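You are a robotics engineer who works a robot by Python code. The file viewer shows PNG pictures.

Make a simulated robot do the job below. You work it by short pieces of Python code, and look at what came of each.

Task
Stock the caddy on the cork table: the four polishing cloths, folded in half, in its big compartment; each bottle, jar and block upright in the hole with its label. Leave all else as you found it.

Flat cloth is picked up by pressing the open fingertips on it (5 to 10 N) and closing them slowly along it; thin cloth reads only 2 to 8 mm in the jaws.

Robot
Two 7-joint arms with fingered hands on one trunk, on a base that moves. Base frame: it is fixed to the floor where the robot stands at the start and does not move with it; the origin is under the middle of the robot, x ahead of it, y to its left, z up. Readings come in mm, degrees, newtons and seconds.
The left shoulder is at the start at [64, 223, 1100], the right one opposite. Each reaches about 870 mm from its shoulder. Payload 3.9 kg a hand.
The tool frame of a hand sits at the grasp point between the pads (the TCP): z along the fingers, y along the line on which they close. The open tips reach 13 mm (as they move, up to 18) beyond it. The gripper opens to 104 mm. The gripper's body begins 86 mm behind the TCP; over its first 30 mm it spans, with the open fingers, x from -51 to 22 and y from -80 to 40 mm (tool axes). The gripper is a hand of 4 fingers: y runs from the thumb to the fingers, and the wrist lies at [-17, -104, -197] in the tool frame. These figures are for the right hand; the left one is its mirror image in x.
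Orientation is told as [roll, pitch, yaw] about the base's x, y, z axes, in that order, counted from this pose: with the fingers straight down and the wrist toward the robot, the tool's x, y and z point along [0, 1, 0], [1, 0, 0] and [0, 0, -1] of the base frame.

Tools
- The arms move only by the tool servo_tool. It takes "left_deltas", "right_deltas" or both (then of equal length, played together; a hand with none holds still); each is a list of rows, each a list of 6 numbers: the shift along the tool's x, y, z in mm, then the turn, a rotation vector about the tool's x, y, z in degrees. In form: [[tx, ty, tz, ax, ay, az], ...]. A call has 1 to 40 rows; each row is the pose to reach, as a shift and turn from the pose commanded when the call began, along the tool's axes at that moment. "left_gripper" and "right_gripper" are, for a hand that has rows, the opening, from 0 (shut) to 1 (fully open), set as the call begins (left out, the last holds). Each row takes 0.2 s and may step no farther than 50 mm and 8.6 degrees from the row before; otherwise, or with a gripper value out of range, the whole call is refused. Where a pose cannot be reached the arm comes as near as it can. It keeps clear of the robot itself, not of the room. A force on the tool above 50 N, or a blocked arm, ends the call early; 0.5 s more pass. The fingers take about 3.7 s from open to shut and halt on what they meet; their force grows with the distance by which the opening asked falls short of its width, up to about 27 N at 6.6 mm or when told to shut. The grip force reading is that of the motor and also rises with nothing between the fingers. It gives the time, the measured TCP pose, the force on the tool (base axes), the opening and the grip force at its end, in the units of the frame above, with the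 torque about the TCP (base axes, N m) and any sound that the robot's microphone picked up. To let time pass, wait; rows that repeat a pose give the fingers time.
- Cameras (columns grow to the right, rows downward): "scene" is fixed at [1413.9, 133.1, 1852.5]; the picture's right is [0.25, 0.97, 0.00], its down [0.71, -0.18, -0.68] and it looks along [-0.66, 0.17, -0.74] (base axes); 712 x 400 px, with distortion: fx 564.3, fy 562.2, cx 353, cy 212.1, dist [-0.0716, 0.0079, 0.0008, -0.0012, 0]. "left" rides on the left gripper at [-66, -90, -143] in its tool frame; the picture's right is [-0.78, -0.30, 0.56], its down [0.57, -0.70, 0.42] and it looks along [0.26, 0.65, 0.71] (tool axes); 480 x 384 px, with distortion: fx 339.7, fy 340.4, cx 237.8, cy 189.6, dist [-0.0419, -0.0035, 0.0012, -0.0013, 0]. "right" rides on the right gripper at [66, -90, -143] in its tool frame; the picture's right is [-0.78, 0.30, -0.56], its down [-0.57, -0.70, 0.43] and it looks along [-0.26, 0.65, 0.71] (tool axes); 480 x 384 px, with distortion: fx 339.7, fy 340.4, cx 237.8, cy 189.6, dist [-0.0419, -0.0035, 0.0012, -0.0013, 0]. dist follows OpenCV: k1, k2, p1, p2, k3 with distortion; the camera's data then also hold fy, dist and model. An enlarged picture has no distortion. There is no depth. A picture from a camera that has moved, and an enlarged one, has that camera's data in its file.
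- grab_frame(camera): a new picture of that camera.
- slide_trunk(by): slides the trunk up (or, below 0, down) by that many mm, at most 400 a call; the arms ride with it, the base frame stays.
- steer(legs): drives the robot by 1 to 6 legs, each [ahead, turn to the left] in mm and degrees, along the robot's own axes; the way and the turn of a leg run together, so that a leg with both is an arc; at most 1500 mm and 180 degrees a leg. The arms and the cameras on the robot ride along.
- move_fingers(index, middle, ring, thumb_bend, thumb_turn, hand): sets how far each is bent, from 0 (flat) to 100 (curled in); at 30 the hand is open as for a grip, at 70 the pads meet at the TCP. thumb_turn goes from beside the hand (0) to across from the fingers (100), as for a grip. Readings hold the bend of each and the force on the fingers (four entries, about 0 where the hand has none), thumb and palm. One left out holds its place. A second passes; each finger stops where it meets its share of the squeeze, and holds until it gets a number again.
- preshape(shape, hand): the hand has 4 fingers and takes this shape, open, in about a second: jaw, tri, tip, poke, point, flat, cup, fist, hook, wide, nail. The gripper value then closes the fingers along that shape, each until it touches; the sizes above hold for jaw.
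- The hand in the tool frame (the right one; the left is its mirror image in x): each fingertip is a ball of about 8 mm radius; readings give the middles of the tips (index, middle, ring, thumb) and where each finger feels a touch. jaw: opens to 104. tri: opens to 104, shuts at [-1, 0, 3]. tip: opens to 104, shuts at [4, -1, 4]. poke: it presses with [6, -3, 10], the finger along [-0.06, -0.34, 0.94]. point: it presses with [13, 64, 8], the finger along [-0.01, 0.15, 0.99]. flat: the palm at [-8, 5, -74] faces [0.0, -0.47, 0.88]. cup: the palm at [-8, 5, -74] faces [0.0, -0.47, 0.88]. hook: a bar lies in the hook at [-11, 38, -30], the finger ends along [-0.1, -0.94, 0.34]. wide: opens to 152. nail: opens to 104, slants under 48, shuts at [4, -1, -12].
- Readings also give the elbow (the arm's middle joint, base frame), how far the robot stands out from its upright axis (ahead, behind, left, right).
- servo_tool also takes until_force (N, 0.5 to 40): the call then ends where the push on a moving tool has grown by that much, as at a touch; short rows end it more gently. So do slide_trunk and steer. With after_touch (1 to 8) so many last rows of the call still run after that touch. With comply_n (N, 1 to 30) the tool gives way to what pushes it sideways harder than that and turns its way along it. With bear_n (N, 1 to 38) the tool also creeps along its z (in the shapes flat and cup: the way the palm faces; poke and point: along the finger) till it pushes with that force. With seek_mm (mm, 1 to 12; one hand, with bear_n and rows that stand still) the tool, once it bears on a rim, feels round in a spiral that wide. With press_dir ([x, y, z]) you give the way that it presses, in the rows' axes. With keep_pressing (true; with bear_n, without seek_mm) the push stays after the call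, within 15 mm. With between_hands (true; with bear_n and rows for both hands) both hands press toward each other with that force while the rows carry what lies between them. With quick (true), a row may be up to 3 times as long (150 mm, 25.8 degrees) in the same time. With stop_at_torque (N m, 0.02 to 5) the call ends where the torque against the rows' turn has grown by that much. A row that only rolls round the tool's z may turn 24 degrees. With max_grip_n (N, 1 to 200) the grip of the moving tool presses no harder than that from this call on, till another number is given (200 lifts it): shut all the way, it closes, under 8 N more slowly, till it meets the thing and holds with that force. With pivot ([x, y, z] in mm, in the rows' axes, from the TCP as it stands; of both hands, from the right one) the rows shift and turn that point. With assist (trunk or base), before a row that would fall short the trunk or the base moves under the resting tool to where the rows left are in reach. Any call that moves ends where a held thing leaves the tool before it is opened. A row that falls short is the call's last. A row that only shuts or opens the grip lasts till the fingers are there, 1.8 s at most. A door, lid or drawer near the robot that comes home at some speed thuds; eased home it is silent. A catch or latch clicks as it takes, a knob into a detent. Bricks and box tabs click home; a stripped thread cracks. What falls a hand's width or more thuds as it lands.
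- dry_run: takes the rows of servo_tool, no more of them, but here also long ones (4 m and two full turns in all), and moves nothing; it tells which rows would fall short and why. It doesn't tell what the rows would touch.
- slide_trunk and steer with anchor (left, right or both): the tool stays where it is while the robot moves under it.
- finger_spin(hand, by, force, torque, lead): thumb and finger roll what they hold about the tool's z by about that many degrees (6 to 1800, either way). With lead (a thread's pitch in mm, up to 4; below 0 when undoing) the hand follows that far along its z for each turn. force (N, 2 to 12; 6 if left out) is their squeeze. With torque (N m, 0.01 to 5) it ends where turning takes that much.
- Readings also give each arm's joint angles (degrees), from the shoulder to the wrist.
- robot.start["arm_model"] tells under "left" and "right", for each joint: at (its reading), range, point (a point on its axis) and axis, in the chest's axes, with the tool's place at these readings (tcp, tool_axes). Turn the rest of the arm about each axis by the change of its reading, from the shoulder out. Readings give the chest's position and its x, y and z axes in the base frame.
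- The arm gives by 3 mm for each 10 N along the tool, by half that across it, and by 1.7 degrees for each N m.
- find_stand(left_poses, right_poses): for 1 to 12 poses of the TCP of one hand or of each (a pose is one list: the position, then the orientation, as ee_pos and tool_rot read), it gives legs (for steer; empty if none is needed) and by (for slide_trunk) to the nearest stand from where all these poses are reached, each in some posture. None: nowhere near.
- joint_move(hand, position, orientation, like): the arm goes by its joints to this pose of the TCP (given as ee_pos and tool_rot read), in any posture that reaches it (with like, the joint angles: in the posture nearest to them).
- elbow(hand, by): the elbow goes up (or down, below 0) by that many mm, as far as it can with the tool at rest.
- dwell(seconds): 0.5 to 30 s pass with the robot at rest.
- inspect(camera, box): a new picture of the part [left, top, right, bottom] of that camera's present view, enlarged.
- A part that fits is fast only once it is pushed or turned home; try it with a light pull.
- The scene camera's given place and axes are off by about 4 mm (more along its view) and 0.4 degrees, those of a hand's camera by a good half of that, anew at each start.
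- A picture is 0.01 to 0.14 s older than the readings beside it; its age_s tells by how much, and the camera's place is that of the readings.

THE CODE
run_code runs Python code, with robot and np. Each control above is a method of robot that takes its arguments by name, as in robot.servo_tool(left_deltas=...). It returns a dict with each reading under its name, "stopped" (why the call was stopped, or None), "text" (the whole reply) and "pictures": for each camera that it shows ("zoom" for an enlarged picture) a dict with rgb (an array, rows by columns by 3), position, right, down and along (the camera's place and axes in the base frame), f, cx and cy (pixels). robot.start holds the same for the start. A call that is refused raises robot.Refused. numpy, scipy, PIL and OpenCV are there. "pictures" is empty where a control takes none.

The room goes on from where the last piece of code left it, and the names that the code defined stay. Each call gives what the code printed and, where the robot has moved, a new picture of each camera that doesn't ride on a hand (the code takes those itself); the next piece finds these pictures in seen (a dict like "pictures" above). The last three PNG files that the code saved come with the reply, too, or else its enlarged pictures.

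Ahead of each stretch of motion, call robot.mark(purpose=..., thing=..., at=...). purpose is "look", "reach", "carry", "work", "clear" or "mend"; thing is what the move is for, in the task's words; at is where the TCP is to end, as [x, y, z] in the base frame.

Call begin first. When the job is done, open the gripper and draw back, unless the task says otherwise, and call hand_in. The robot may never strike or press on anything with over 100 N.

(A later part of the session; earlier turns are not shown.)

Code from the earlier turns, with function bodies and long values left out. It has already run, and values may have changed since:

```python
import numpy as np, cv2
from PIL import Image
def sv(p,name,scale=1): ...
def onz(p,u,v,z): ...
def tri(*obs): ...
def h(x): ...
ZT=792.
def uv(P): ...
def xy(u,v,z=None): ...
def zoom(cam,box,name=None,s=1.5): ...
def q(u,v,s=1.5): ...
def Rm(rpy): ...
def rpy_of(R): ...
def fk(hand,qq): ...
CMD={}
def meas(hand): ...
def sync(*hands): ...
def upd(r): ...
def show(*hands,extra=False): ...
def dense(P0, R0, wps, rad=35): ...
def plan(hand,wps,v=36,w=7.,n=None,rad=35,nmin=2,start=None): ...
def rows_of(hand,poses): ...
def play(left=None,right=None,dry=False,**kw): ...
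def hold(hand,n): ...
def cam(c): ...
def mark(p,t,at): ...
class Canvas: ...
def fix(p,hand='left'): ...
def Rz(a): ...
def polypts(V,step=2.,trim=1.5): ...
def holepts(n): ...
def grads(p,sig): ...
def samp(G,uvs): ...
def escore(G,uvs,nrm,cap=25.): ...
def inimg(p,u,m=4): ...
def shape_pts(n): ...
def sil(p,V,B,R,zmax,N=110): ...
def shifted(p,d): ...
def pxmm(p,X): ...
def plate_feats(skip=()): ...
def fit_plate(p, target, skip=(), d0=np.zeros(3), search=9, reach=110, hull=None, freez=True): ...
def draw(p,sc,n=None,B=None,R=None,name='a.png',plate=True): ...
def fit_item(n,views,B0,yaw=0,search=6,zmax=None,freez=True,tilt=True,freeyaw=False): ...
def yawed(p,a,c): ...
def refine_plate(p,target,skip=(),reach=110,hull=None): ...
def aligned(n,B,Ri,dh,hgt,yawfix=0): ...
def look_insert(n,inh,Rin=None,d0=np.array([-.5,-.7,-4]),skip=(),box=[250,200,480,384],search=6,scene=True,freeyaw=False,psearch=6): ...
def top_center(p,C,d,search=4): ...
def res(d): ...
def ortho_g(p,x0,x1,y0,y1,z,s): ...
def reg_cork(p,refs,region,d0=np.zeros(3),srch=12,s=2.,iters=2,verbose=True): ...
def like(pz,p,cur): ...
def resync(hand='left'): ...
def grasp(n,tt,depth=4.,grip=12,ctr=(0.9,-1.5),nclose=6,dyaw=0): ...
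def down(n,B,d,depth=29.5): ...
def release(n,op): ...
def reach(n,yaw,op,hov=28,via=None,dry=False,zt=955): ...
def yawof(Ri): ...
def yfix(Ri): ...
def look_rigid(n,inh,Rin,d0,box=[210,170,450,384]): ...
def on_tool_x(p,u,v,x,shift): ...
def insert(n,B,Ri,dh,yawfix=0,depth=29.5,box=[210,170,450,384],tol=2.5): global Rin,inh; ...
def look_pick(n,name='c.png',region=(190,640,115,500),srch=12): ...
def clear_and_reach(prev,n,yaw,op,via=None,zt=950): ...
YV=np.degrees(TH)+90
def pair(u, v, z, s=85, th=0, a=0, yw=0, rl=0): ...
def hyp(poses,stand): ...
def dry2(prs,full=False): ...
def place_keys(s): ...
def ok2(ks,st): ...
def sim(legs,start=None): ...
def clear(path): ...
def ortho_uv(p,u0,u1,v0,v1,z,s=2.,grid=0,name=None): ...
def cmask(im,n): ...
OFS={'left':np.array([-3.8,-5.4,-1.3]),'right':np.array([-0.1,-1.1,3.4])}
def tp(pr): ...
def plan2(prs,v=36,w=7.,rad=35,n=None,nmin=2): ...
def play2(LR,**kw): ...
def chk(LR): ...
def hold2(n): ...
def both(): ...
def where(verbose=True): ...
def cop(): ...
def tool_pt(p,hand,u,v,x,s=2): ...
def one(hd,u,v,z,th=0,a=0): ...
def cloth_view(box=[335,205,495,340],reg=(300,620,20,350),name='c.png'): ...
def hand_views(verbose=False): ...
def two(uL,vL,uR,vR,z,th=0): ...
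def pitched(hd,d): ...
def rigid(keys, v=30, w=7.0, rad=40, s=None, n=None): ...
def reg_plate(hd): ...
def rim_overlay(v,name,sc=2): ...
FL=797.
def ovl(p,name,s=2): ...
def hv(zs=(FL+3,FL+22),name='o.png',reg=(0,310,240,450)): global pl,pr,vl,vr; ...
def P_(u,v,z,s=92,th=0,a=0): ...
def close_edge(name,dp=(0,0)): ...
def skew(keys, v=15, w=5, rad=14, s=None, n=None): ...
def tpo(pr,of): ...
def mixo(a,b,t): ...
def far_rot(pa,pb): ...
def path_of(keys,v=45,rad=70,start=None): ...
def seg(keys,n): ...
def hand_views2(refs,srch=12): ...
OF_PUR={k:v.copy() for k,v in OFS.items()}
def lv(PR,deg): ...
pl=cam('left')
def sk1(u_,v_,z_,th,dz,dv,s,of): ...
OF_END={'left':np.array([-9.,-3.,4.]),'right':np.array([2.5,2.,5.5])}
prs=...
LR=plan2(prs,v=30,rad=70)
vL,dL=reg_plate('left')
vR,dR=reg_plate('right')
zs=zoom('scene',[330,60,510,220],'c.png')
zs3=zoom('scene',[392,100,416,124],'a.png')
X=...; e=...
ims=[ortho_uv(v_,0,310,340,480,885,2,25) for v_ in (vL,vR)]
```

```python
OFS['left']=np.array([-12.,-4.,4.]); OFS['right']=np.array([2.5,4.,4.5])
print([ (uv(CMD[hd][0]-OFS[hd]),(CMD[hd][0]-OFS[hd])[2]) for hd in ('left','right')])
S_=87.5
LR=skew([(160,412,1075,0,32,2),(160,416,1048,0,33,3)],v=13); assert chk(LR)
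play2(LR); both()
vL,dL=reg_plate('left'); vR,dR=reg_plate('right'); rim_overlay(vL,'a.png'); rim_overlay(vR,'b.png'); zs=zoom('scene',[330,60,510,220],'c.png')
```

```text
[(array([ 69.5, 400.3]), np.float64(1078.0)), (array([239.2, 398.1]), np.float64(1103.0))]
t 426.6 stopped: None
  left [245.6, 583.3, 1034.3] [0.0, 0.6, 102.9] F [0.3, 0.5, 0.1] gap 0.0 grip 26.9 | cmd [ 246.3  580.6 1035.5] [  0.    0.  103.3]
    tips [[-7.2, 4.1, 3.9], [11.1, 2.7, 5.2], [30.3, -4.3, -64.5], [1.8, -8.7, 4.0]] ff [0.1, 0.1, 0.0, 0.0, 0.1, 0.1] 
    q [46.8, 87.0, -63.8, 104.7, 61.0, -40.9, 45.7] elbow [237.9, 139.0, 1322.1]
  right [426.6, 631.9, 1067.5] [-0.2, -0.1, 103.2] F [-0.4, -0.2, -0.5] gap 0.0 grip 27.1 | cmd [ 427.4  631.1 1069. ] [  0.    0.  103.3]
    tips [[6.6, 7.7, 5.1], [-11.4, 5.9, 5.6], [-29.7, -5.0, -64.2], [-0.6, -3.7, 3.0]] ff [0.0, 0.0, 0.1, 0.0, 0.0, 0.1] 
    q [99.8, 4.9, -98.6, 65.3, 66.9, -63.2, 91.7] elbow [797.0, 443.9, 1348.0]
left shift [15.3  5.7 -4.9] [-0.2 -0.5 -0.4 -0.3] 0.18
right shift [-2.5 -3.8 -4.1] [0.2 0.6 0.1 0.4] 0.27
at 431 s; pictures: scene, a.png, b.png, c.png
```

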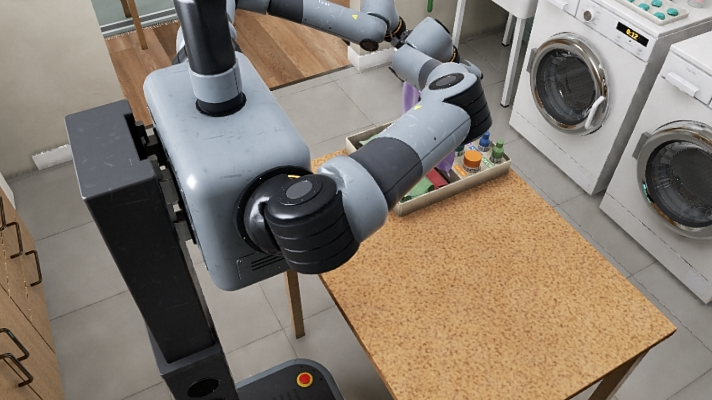

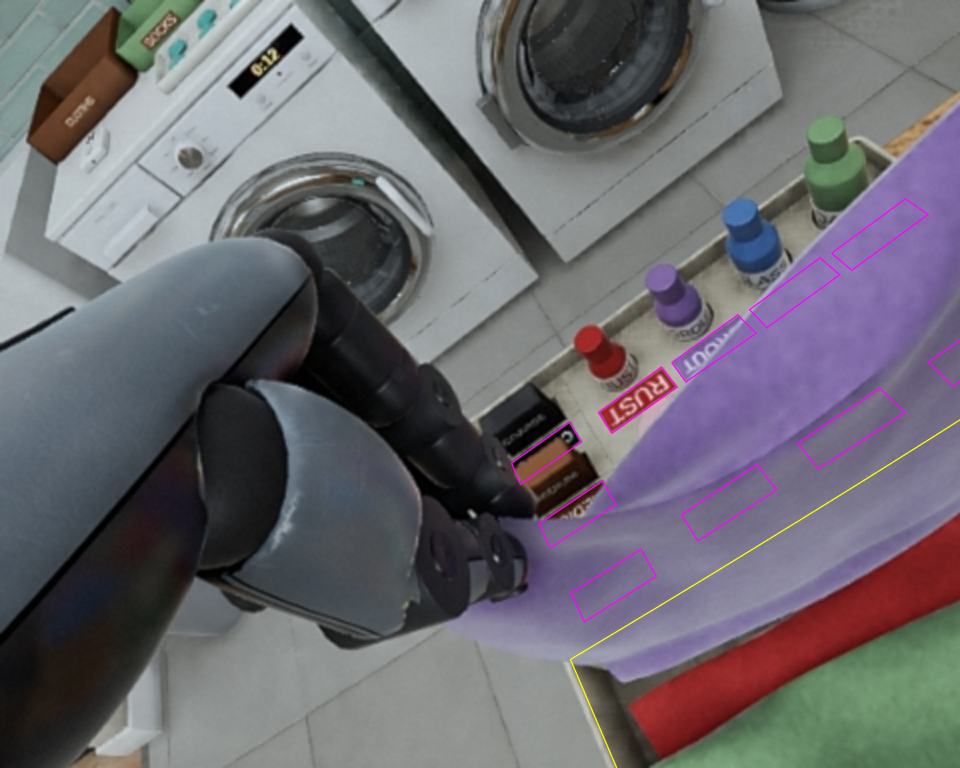

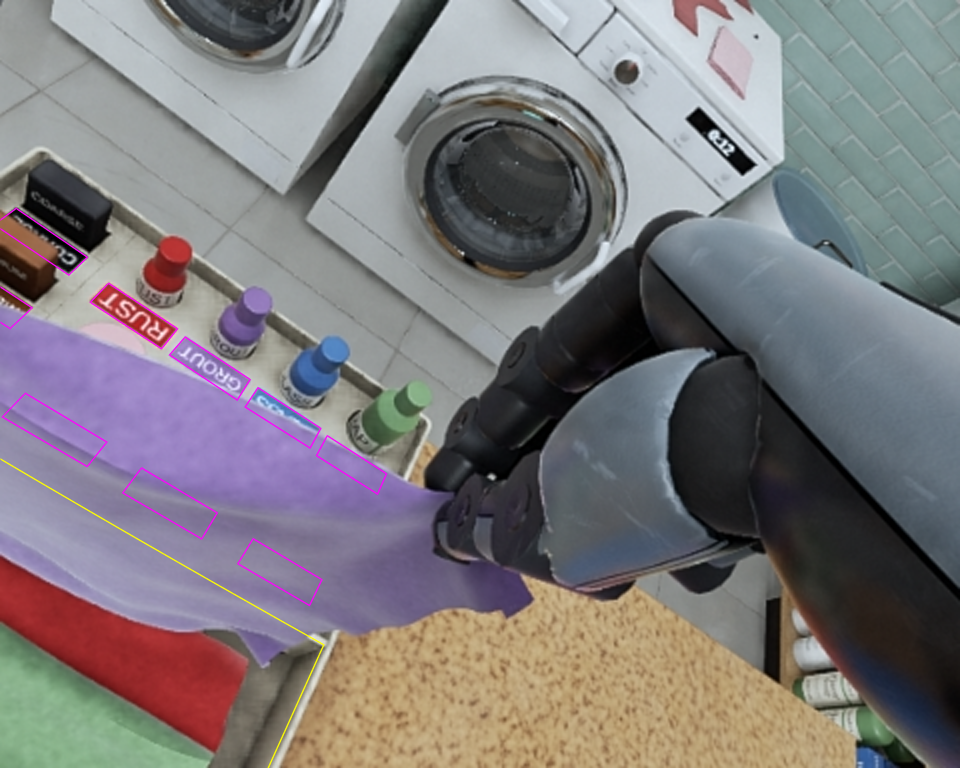

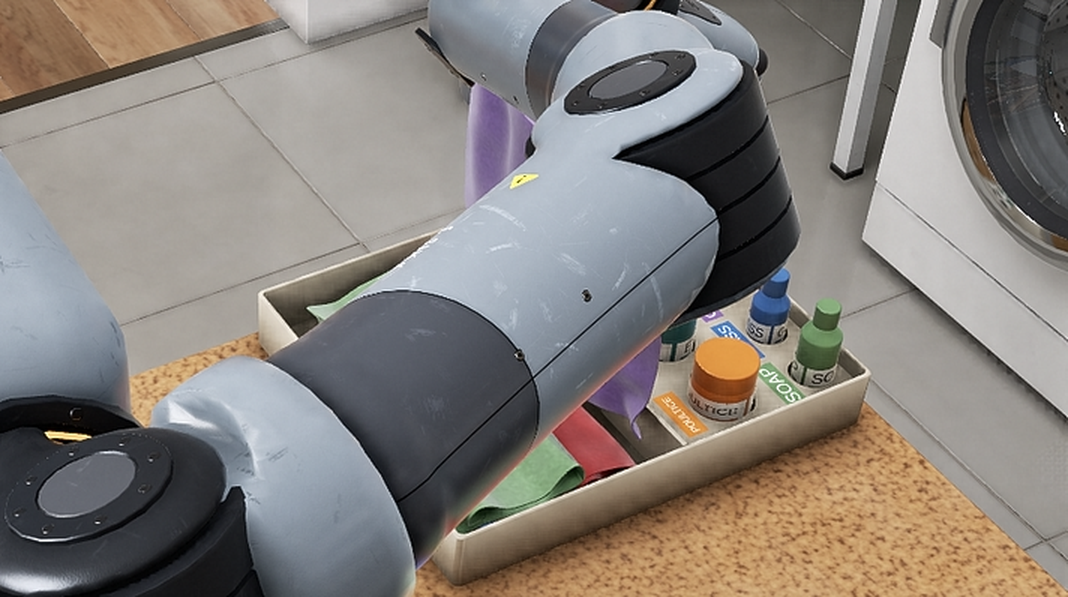

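```python
X,e=tri((vR,h(263),h(668)),(zs,*q(633,424))); print('right bump',uv(X),X[2],e)
for z in (838,848): print(z,'left bump',uv(onz(vL,h(622),h(683),z)),'mid bump',uv(onz(vL,h(860),h(575),z)),uv(onz(vR,h(110),h(617),z)))
```

```text
right bump [267.8 414.5] 852.1133633394267 [0.7, 0.7]
838 left bump [ 28.9 417.4] mid bump [148.9 407.4] [193.7 404.1]
848 left bump [ 32.3 414.9] mid bump [148.7 405.1] [193.3 402.1]
at 431 s; pictures: none, as the robot has not moved
```

```python
LR=skew([(161,410,1036,0,33,2),(161,396,1017,0,33,2),(159,271,912,0,33,0),(157,307,913,4,33,9),(156,342,897,13,21,20),(155,363,878,22,5,31)],v=14,rad=14); print(len(LR[0])); assert chk(LR)
mark('work','purple polishing cloth',tp(pair(154,369,862,88))[0][0])
play2(LR); both()
hv(zs=(FL+22,FL+50),reg=(0,310,260,470)); zs=zoom('scene',[335,100,465,220],'c.png')
```

```text
26
t 437.8 stopped: None
  left [255.6, 516.2, 879.0] [0.0, -21.5, 103.0] F [3.3, 1.0, 0.7] gap 0.0 grip 27.1 | cmd [256.7 514.2 879.5] [  0.  -22.  103.3]
    tips [[-7.2, 4.1, 3.9], [11.5, 2.9, 3.8], [30.3, -4.3, -64.5], [1.8, -8.7, 4.0]] ff [0.0, 0.0, 0.0, 0.0, 0.1, 0.0] 
    q [-4.5, 65.3, -33.6, 91.9, -34.0, -14.9, 102.1] elbow [275.1, 37.0, 1173.2]
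  right [430.9, 591.3, 883.4] [-0.1, -21.7, 103.4] F [-2.8, -1.0, -0.8] gap 0.0 grip 27.4 | cmd [431.6 592.  885. ] [  0.  -22.  103.3]
    tips [[7.1, 7.3, 3.6], [-11.7, 5.7, 5.1], [-29.7, -5.0, -64.2], [-0.9, -5.0, 2.9]] ff [0.0, 0.0, 0.0, 0.0, 0.0, 0.0] 
    q [71.4, -8.1, -112.1, 53.7, 17.8, -64.9, 120.5] elbow [792.9, 400.7, 1193.0]
at 438 s; pictures: scene, r.png, o.png, c.png
```

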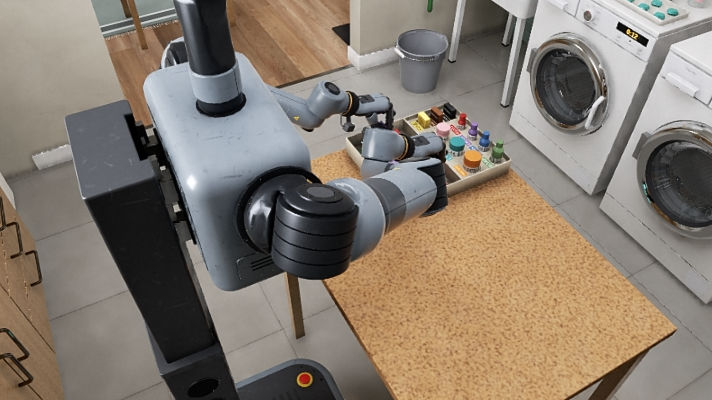

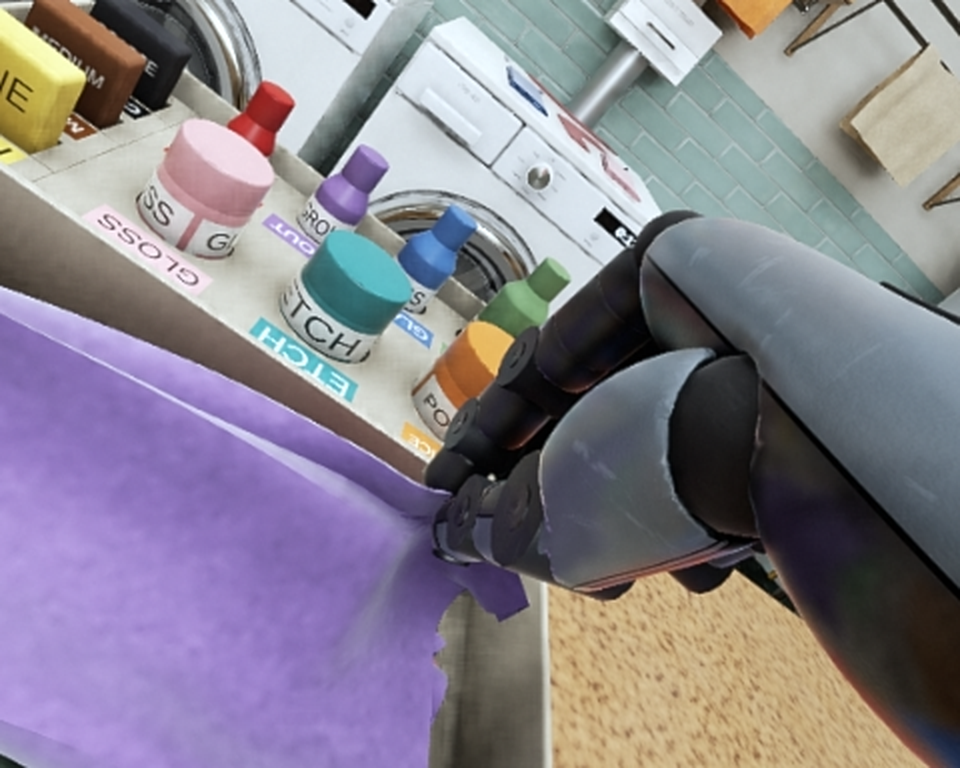

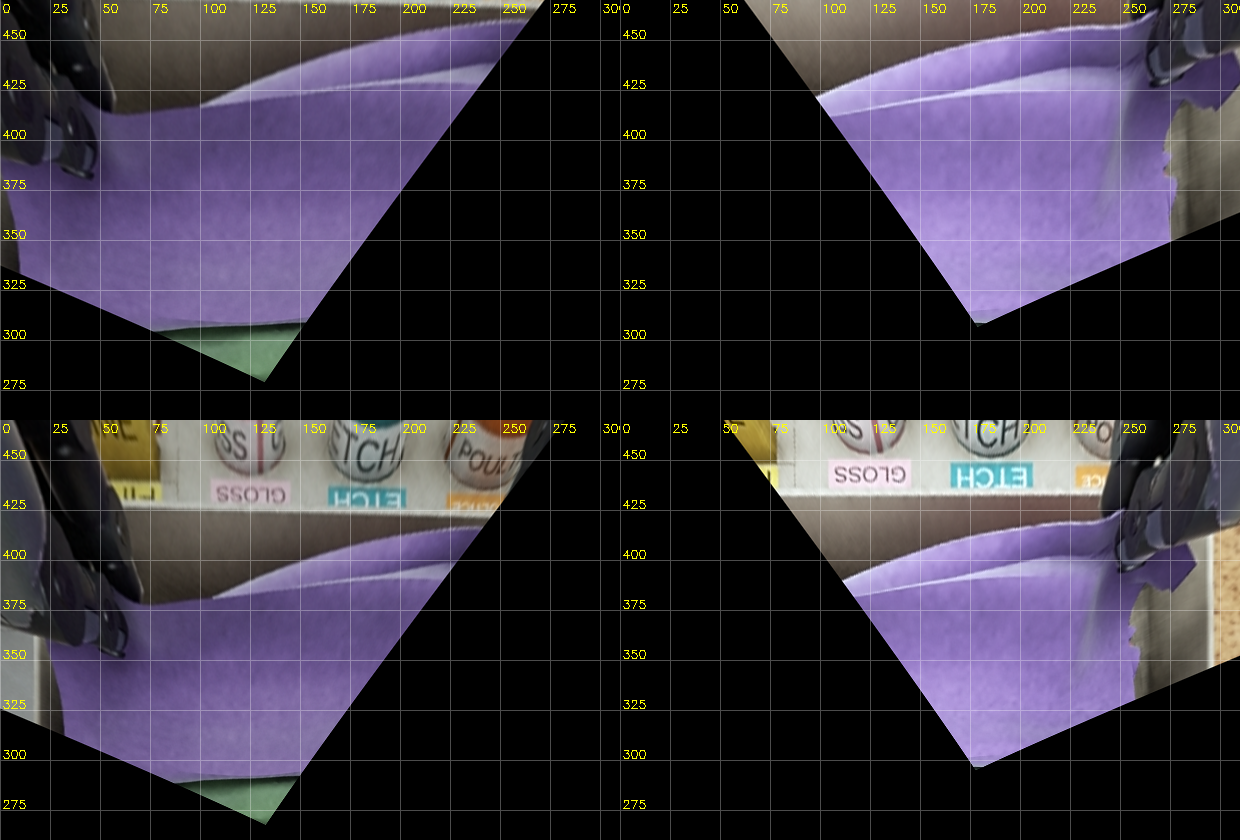

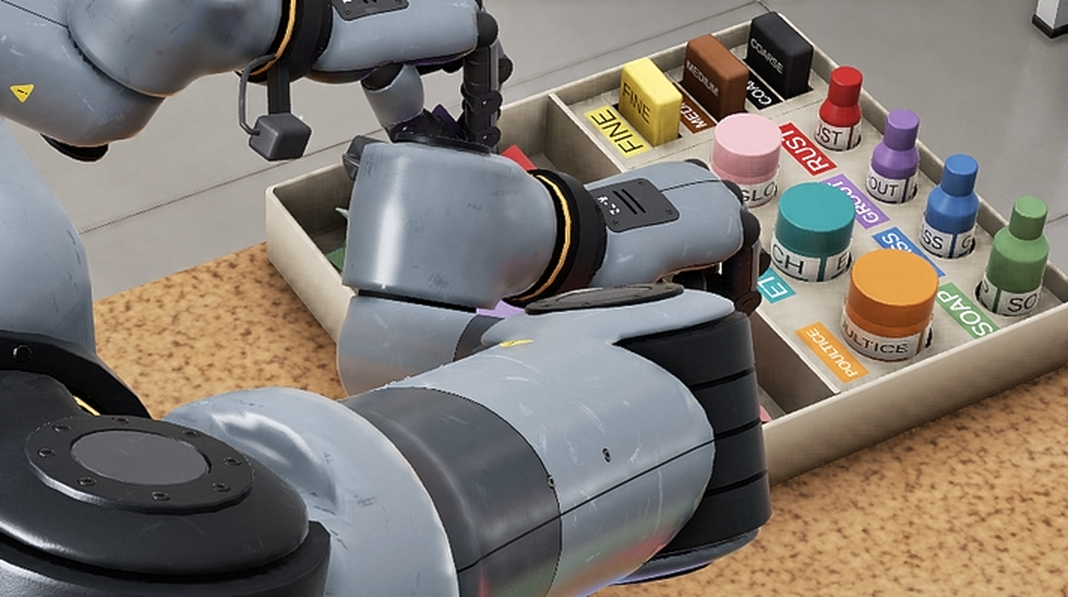

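```python
sv(pl,'l.png',2); zoom('scene',[372,112,412,146],'a.png'); zoom('scene',[425,170,465,204],'b.png')
```

```text
at 438 s; pictures: l.png, a.png, b.png
```

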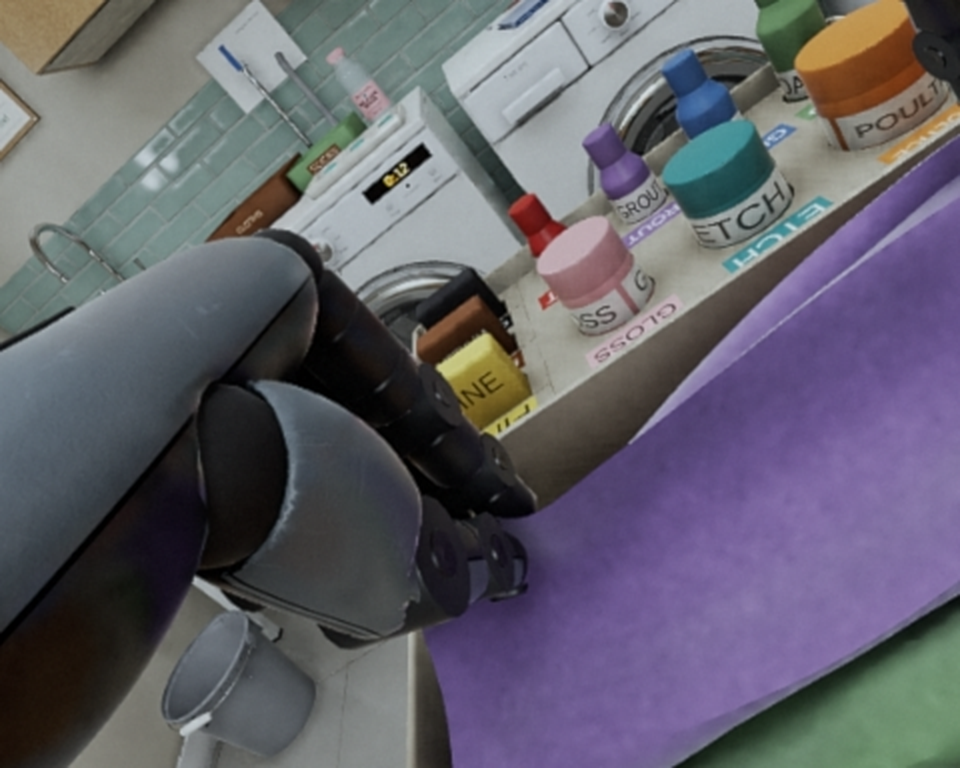

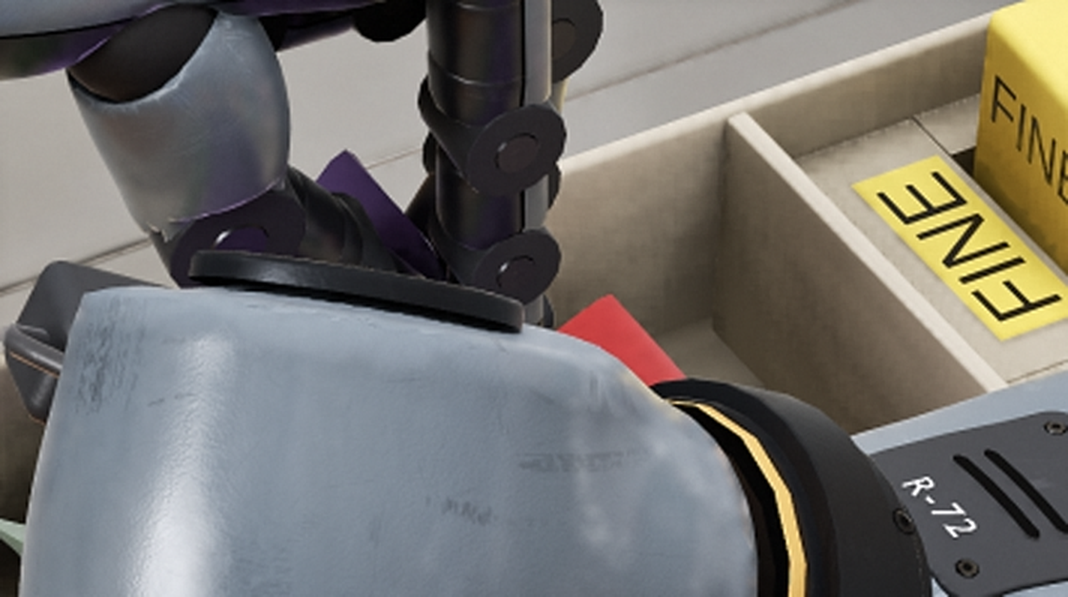

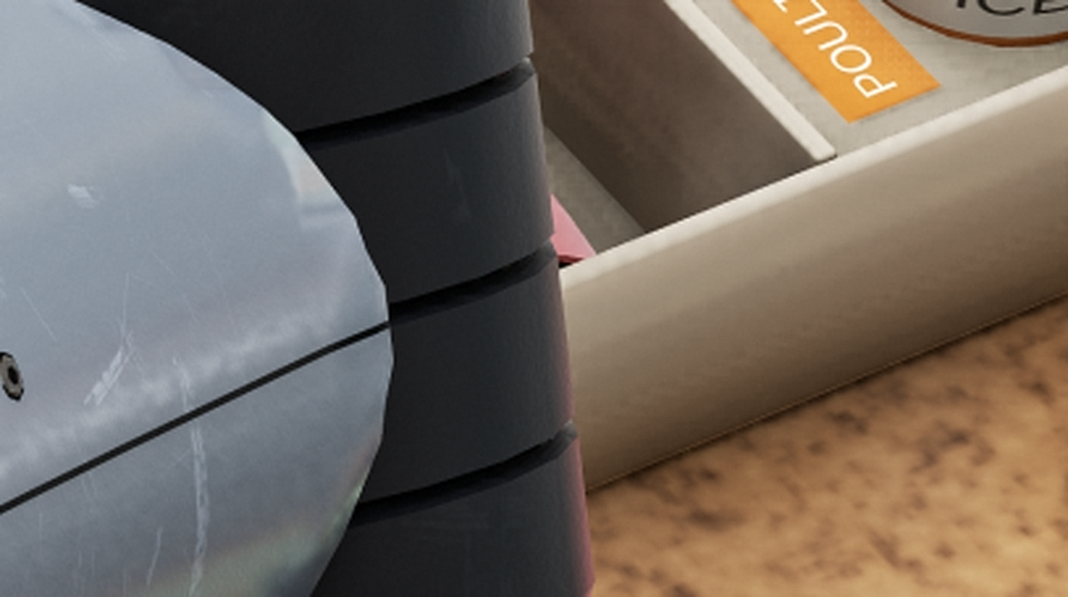

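```python
S_=86
LR=skew([(156,369,868,22,-4,34),(156,369,862,22,-8,34)],v=7,rad=5); assert chk(LR)
play2(LR); both()
LR=skew([(156,376,868,21,-8,33)],n=6)
mark('clear','purple polishing cloth',tp(pair(157,372,FL+140,90,0))[0][0])
r=play2(LR,g=0.3)
if r['stopped']:
    both()
else:
    LR=skew([(156,376,897,17,-5,22),(157,330,FL+150,-3,0,0)],s=90,v=18,w=5,rad=25); assert chk(LR)
    r=play2(LR); both()
hv(zs=(FL+25,FL+45),reg=(0,310,240,450))
```

```text
t 439.4 stopped: None
  left [257.4, 521.8, 869.6] [0.0, -21.5, 103.0] F [1.5, 0.7, 0.6] gap 0.0 grip 27.2 | cmd [258.5 519.3 870. ] [  0.  -22.  103.3]
    tips [[-7.2, 4.1, 3.9], [11.5, 2.9, 3.8], [30.3, -4.3, -64.5], [1.8, -8.7, 4.0]] ff [0.1, 0.0, 0.0, 0.0, 0.0, 0.0] 
    q [-3.3, 63.1, -34.2, 89.8, -34.6, -14.5, 101.4] elbow [280.1, 42.1, 1163.0]
  right [428.5, 599.4, 861.4] [-0.1, -21.7, 103.3] F [-1.4, -0.5, -0.6] gap 0.0 grip 27.4 | cmd [429.1 599.1 862.5] [  0.  -22.  103.3]
    tips [[7.1, 7.3, 3.6], [-11.7, 5.7, 5.1], [-29.7, -5.0, -64.2], [-0.9, -5.0, 2.9]] ff [0.0, 0.0, 0.0, 0.1, 0.0, 0.1] 
    q [64.3, -12.1, -108.7, 42.5, 11.7, -60.5, 117.0] elbow [787.9, 376.0, 1163.9]
t 443.3 stopped: None
  left [258.0, 498.1, 950.5] [-0.1, 3.1, 103.3] F [0.0, 0.5, 0.3] gap 30.9 grip 0.0 | cmd [258.9 496.8 951. ] [ -0.    3.  103.3]
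    tips [[-8.7, 23.2, 3.8], [10.8, 23.0, 4.8], [30.3, -7.1, -54.9], [-0.2, -23.8, 3.2]] ff [0.0, 0.0, 0.0, 0.0, 0.0, 0.1] 
    q [41.4, 94.2, -77.3, 113.2, 42.0, -29.0, 64.2] elbow [236.2, 103.0, 1333.1]
  right [448.9, 546.4, 950.2] [-0.2, 3.0, 103.3] F [-0.3, -0.2, 0.0] gap 31.8 grip 0.1 | cmd [448.6 546.2 951.5] [ -0.    3.  103.3]
    tips [[9.3, 24.5, 3.7], [-10.3, 23.3, 4.8], [-30.1, -7.6, -53.6], [0.5, -25.1, 2.5]] ff [0.0, 0.0, 0.0, 0.0, 0.0, 0.1] 
    q [71.9, 3.1, -86.8, 74.2, 36.7, -75.9, 95.2] elbow [831.0, 437.3, 1213.9]
at 443 s; pictures: scene, l.png, r.png, o.png
```

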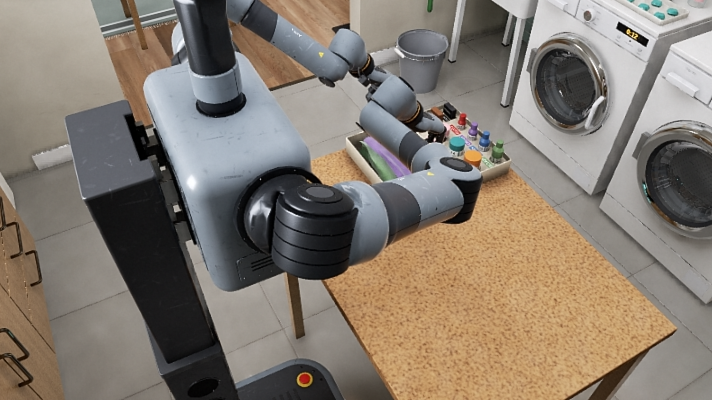

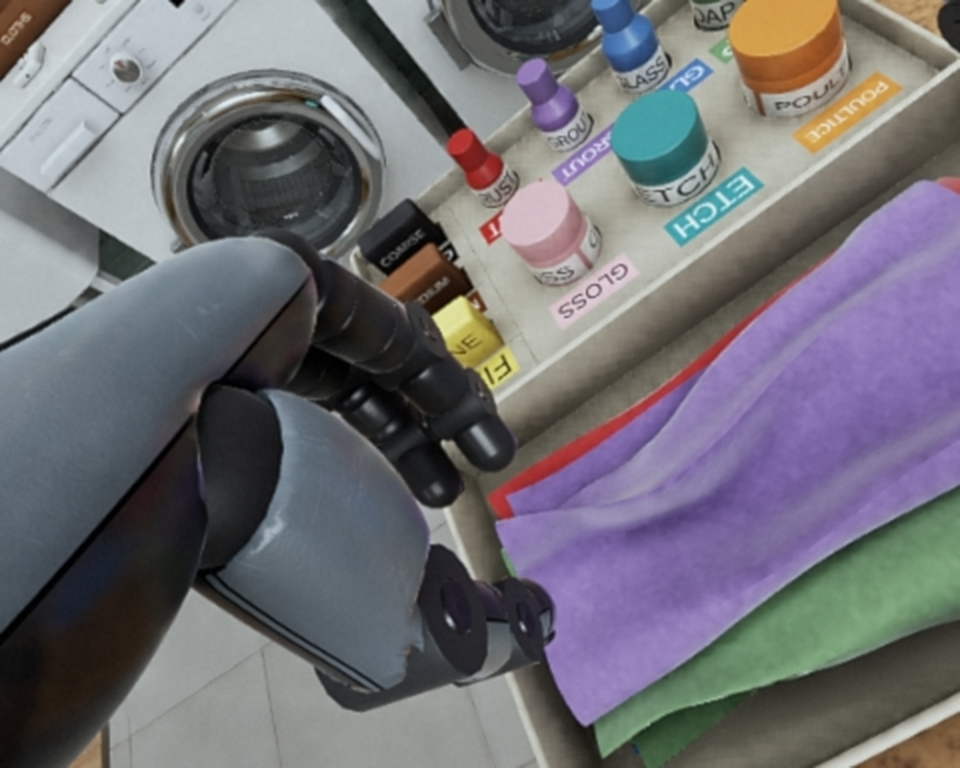

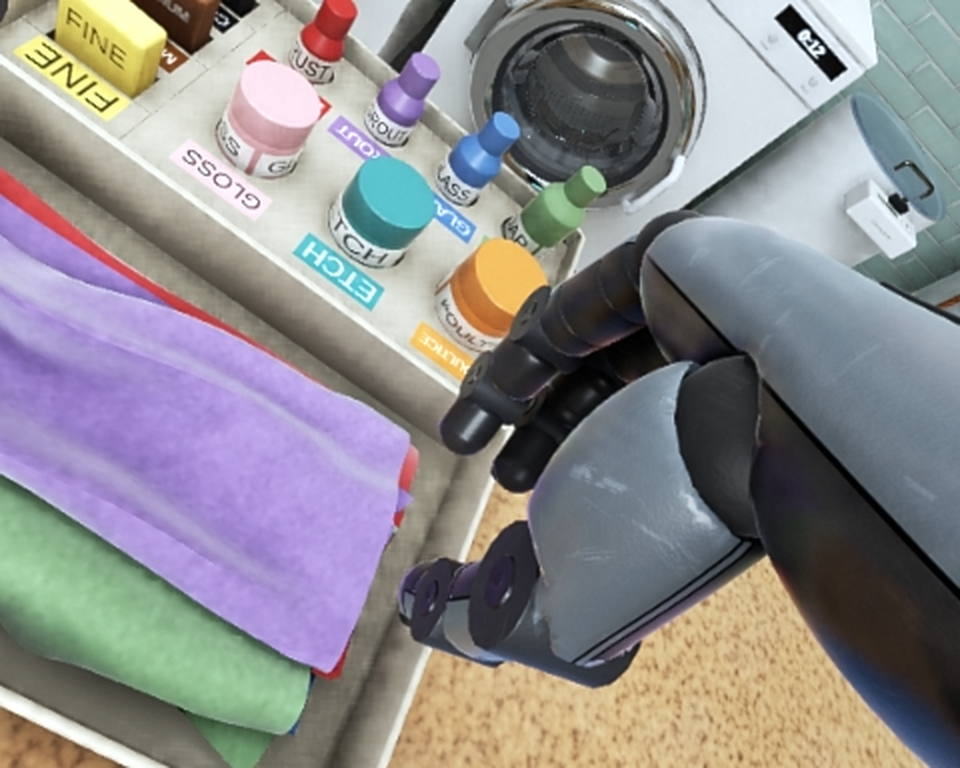

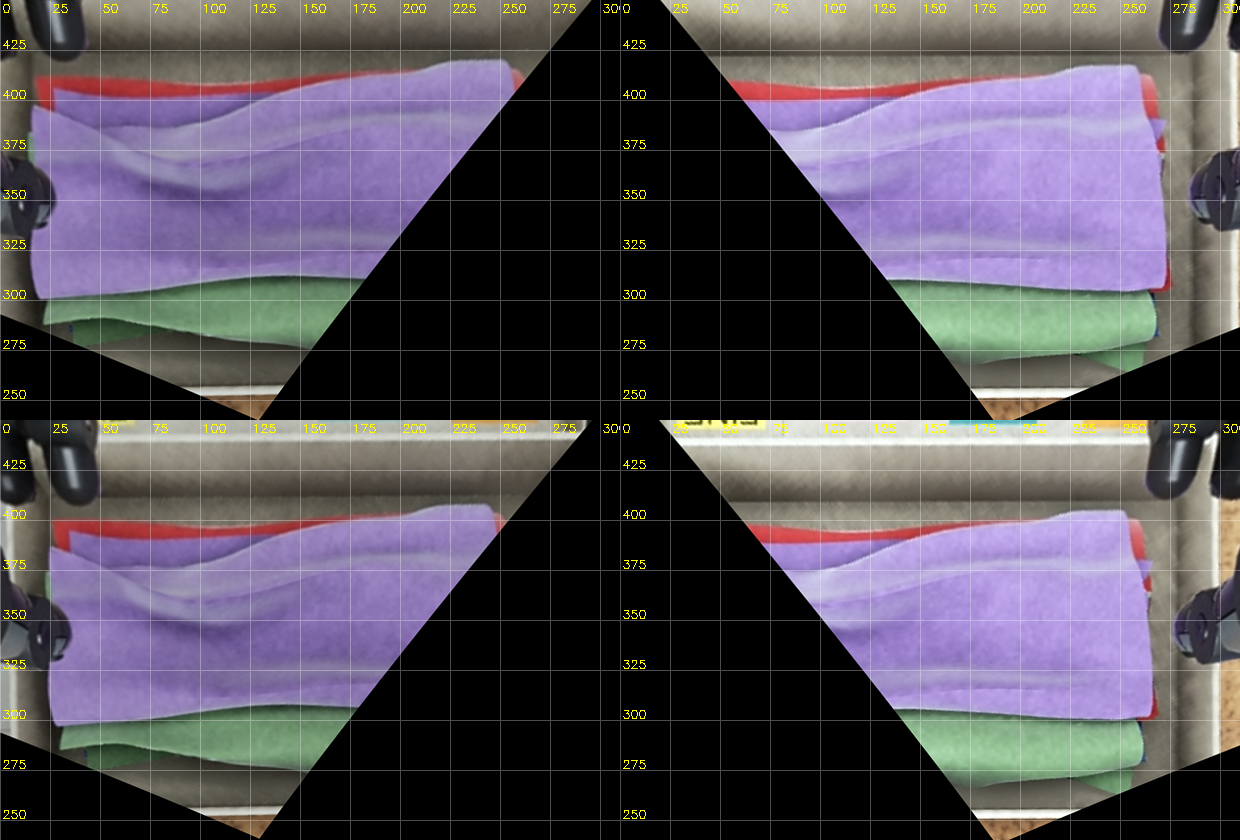

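```python
zoom('left',[235,170,385,290],'a.png',2); zoom('right',[110,160,230,280],'b.png',2); zoom('scene',[340,120,420,190],'c.png')
```

```text
at 443 s; pictures: a.png, b.png, c.png
```

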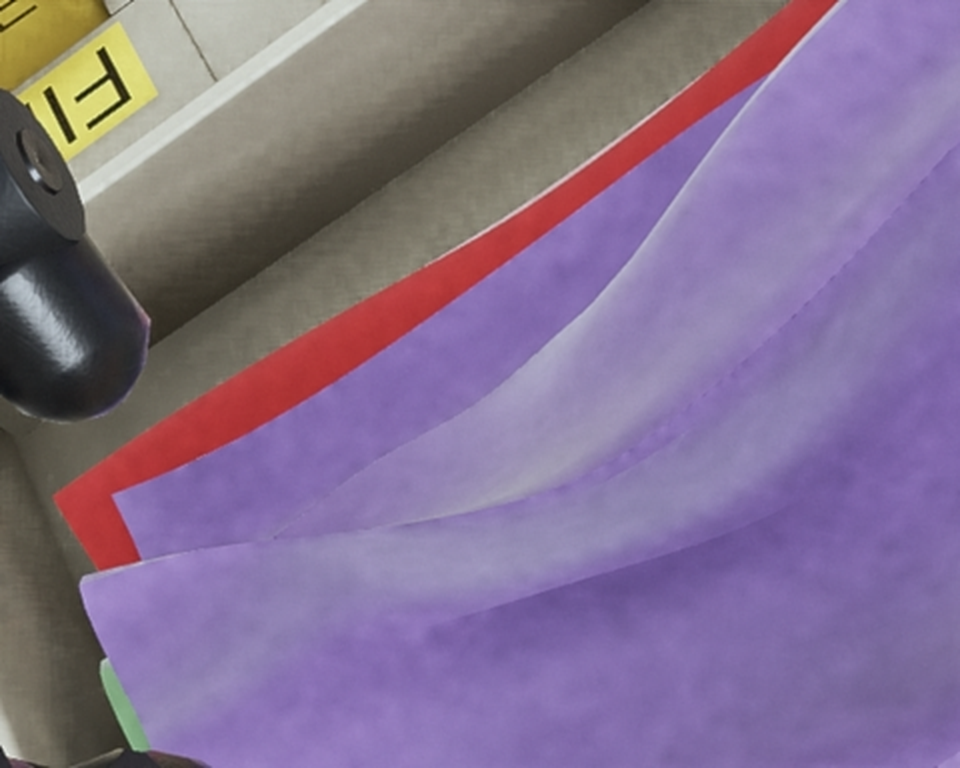

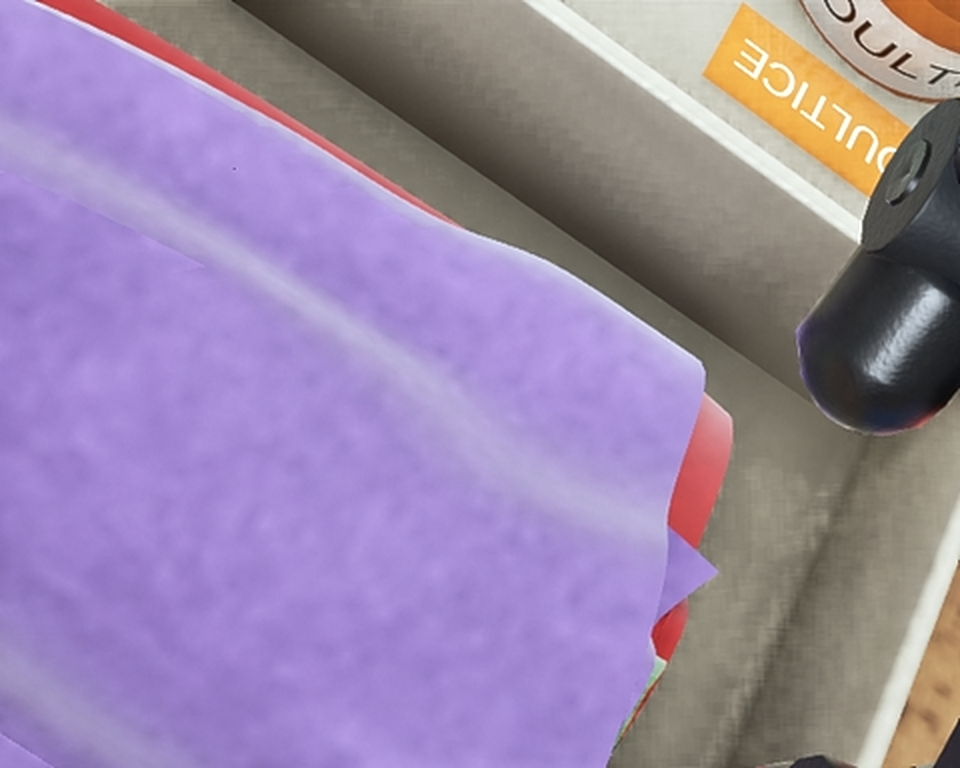

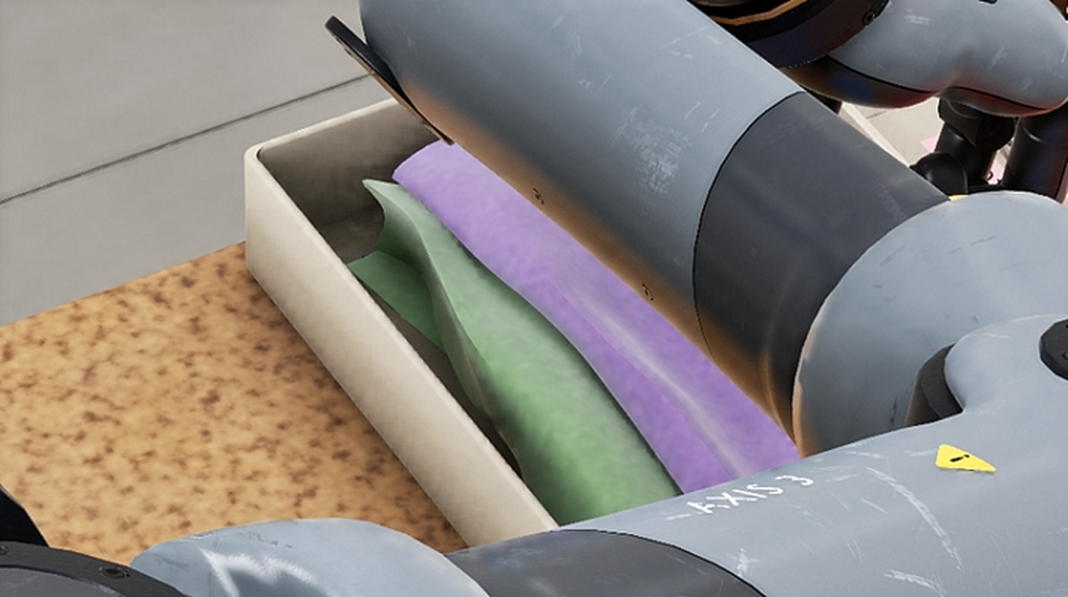

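```python
wps=[one('right',420,270,985,0),one('right',700,130,960,0)]
ps=plan('right',wps,v=40,rad=80); t=play(right=ps,dry=True); print(t[:200])
assert t.startswith('every row')
mark('clear','caddy',wps[-1][0])
r=play(right=ps,right_gripper=0.8); show('right')
zs=zoom('scene',[335,110,455,220],'c.png'); zs2=zoom('scene',[355,118,415,165],'a.png')
```

```text
right hand would fall short: row 14, 15, 16 (row 14: the arm would meet the robot's body; short by 23.0 mm and 0.0 degrees; another posture of the arm reaches the last pose; with assist the robot look
Traceback (most recent call last):
  File "code162", line 3, in <module>
    assert t.startswith('every row')
           ~~~~~~~~~~~~^^^^^^^^^^^^^
AssertionError
at 443 s; pictures: scene
```

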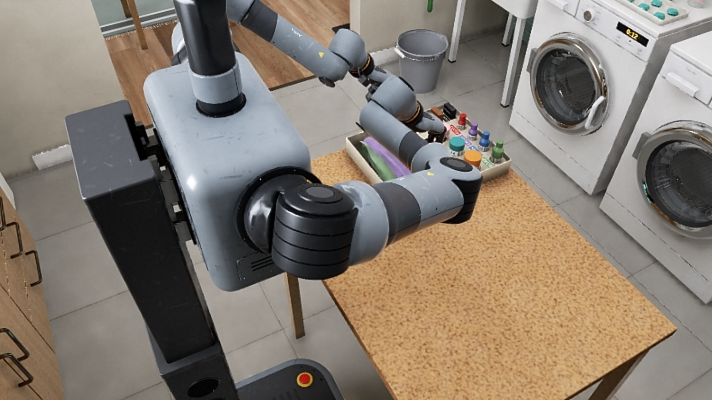

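```python
for end in ((690,230,950),(690,270,960),(650,300,970)):
    wps=[one('right',430,290,975,0),one('right',*end,0)]
    ps=plan('right',wps,v=40,rad=80); t=play(right=ps,dry=True); print(end,t[:120])
    if t.startswith('every row'): break
assert t.startswith('every row')
mark('clear','caddy',wps[-1][0])
r=play(right=ps,right_gripper=0.8); show('right')
zs=zoom('scene',[335,110,455,220],'c.png'); zs2=zoom('scene',[355,118,415,165],'a.png')
```

```text
(690, 230, 950) every row is in reach
right fingertips at the last pose, as now bent (base frame): [[888.0, 572.0, 950.0], [908.0, 576.0
t 446.8 stopped: None
  right [902.9, 551.2, 954.0] [-0.3, 0.1, 103.4] F [0.2, -0.3, -0.5] gap 83.7 grip 0.0 | cmd [902.7 550.8 954.5] [  0.    0.  103.3]
    tips [[10.5, 50.0, 4.1], [-10.4, 49.4, 3.7], [-30.1, -7.6, -53.6], [0.1, -50.0, 3.2]] ff [0.0, 0.1, 0.0, 0.0, 0.1, 0.0] 
    q [47.2, 91.8, -92.2, 136.1, 8.7, -47.6, 95.8] elbow [1215.0, 327.9, 1327.9]
at 447 s; pictures: scene, c.png, a.png
```

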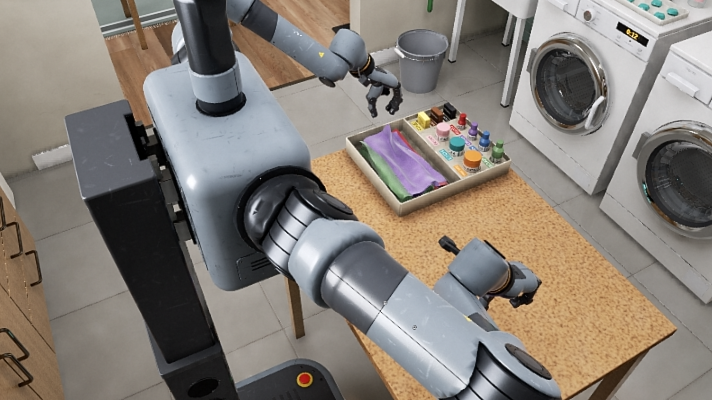

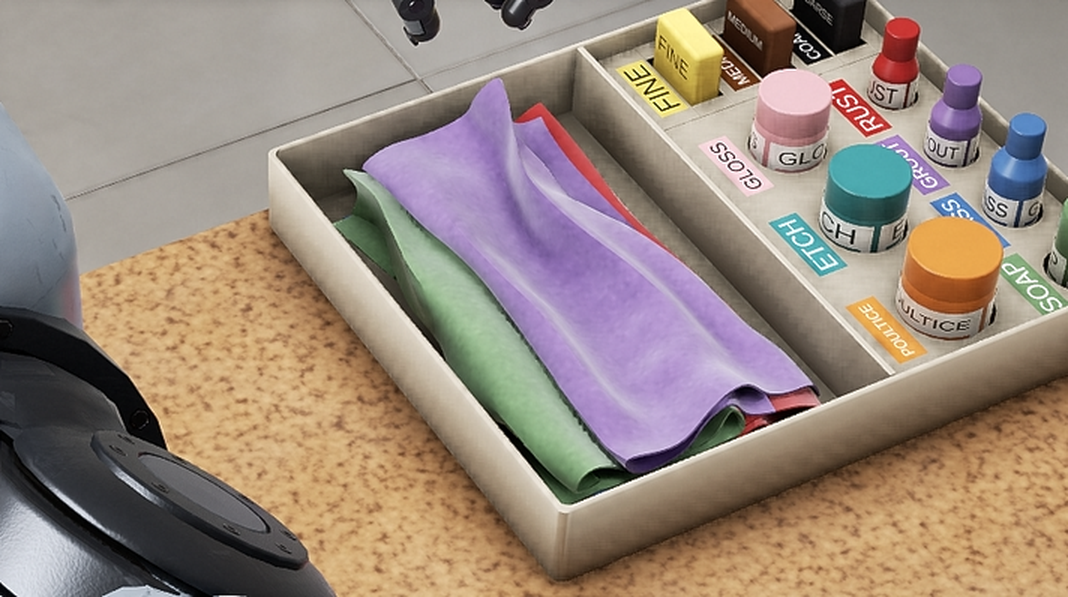

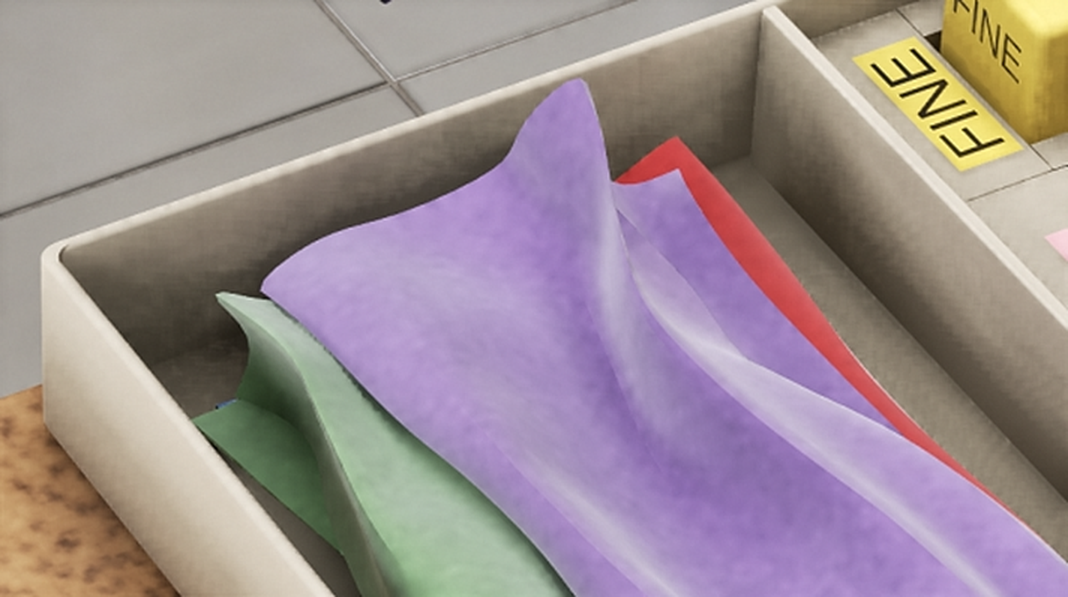

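```python
vL,dL=reg_plate('left'); print('left TCP',uv(meas('left')[0]+dL),meas('left')[0][2]+dL[2])
zl=zoom('left',[235,200,355,296]); zl=shifted(fix(zl,'left'),dL); sv(zl,'b.png',2)
for nm,(a,b),(c,d) in [('crest left end',(497,521),(582,80)),('lower corner',(505,495),(680,170)),('fold left end',(586,724),(261,289)),('red end',(488,495),(677,138))]:
    X,e=tri((vL,h(a),h(b)),(zs2,*q(c,d))); print(nm,uv(X),round(X[2],1),e)
ims=[np.concatenate([ortho_uv(x,0,170,320,430,z,3.5,10) for x in (vL,zs2)],1) for z in (835,848,860)]
Image.fromarray(np.concatenate(ims,0)).save('o.png')
```

```text
left shift [15.7  4.7 -3.1] [0.1 0.1 0.6 0.6] 0.25
left TCP [ 70.8 332.1] 947.3976332416573
crest left end [ 44.1 368.9] 872.7 [0.8, 0.8]
lower corner [ 33. 403.] 826.4 [0.3, 0.3]
fold left end [ 28.2 298.1] 828.1 [0.8, 0.8]
red end [ 26.3 406. ] 829.7 [0.4, 0.4]
at 447 s; pictures: b.png, o.png
```

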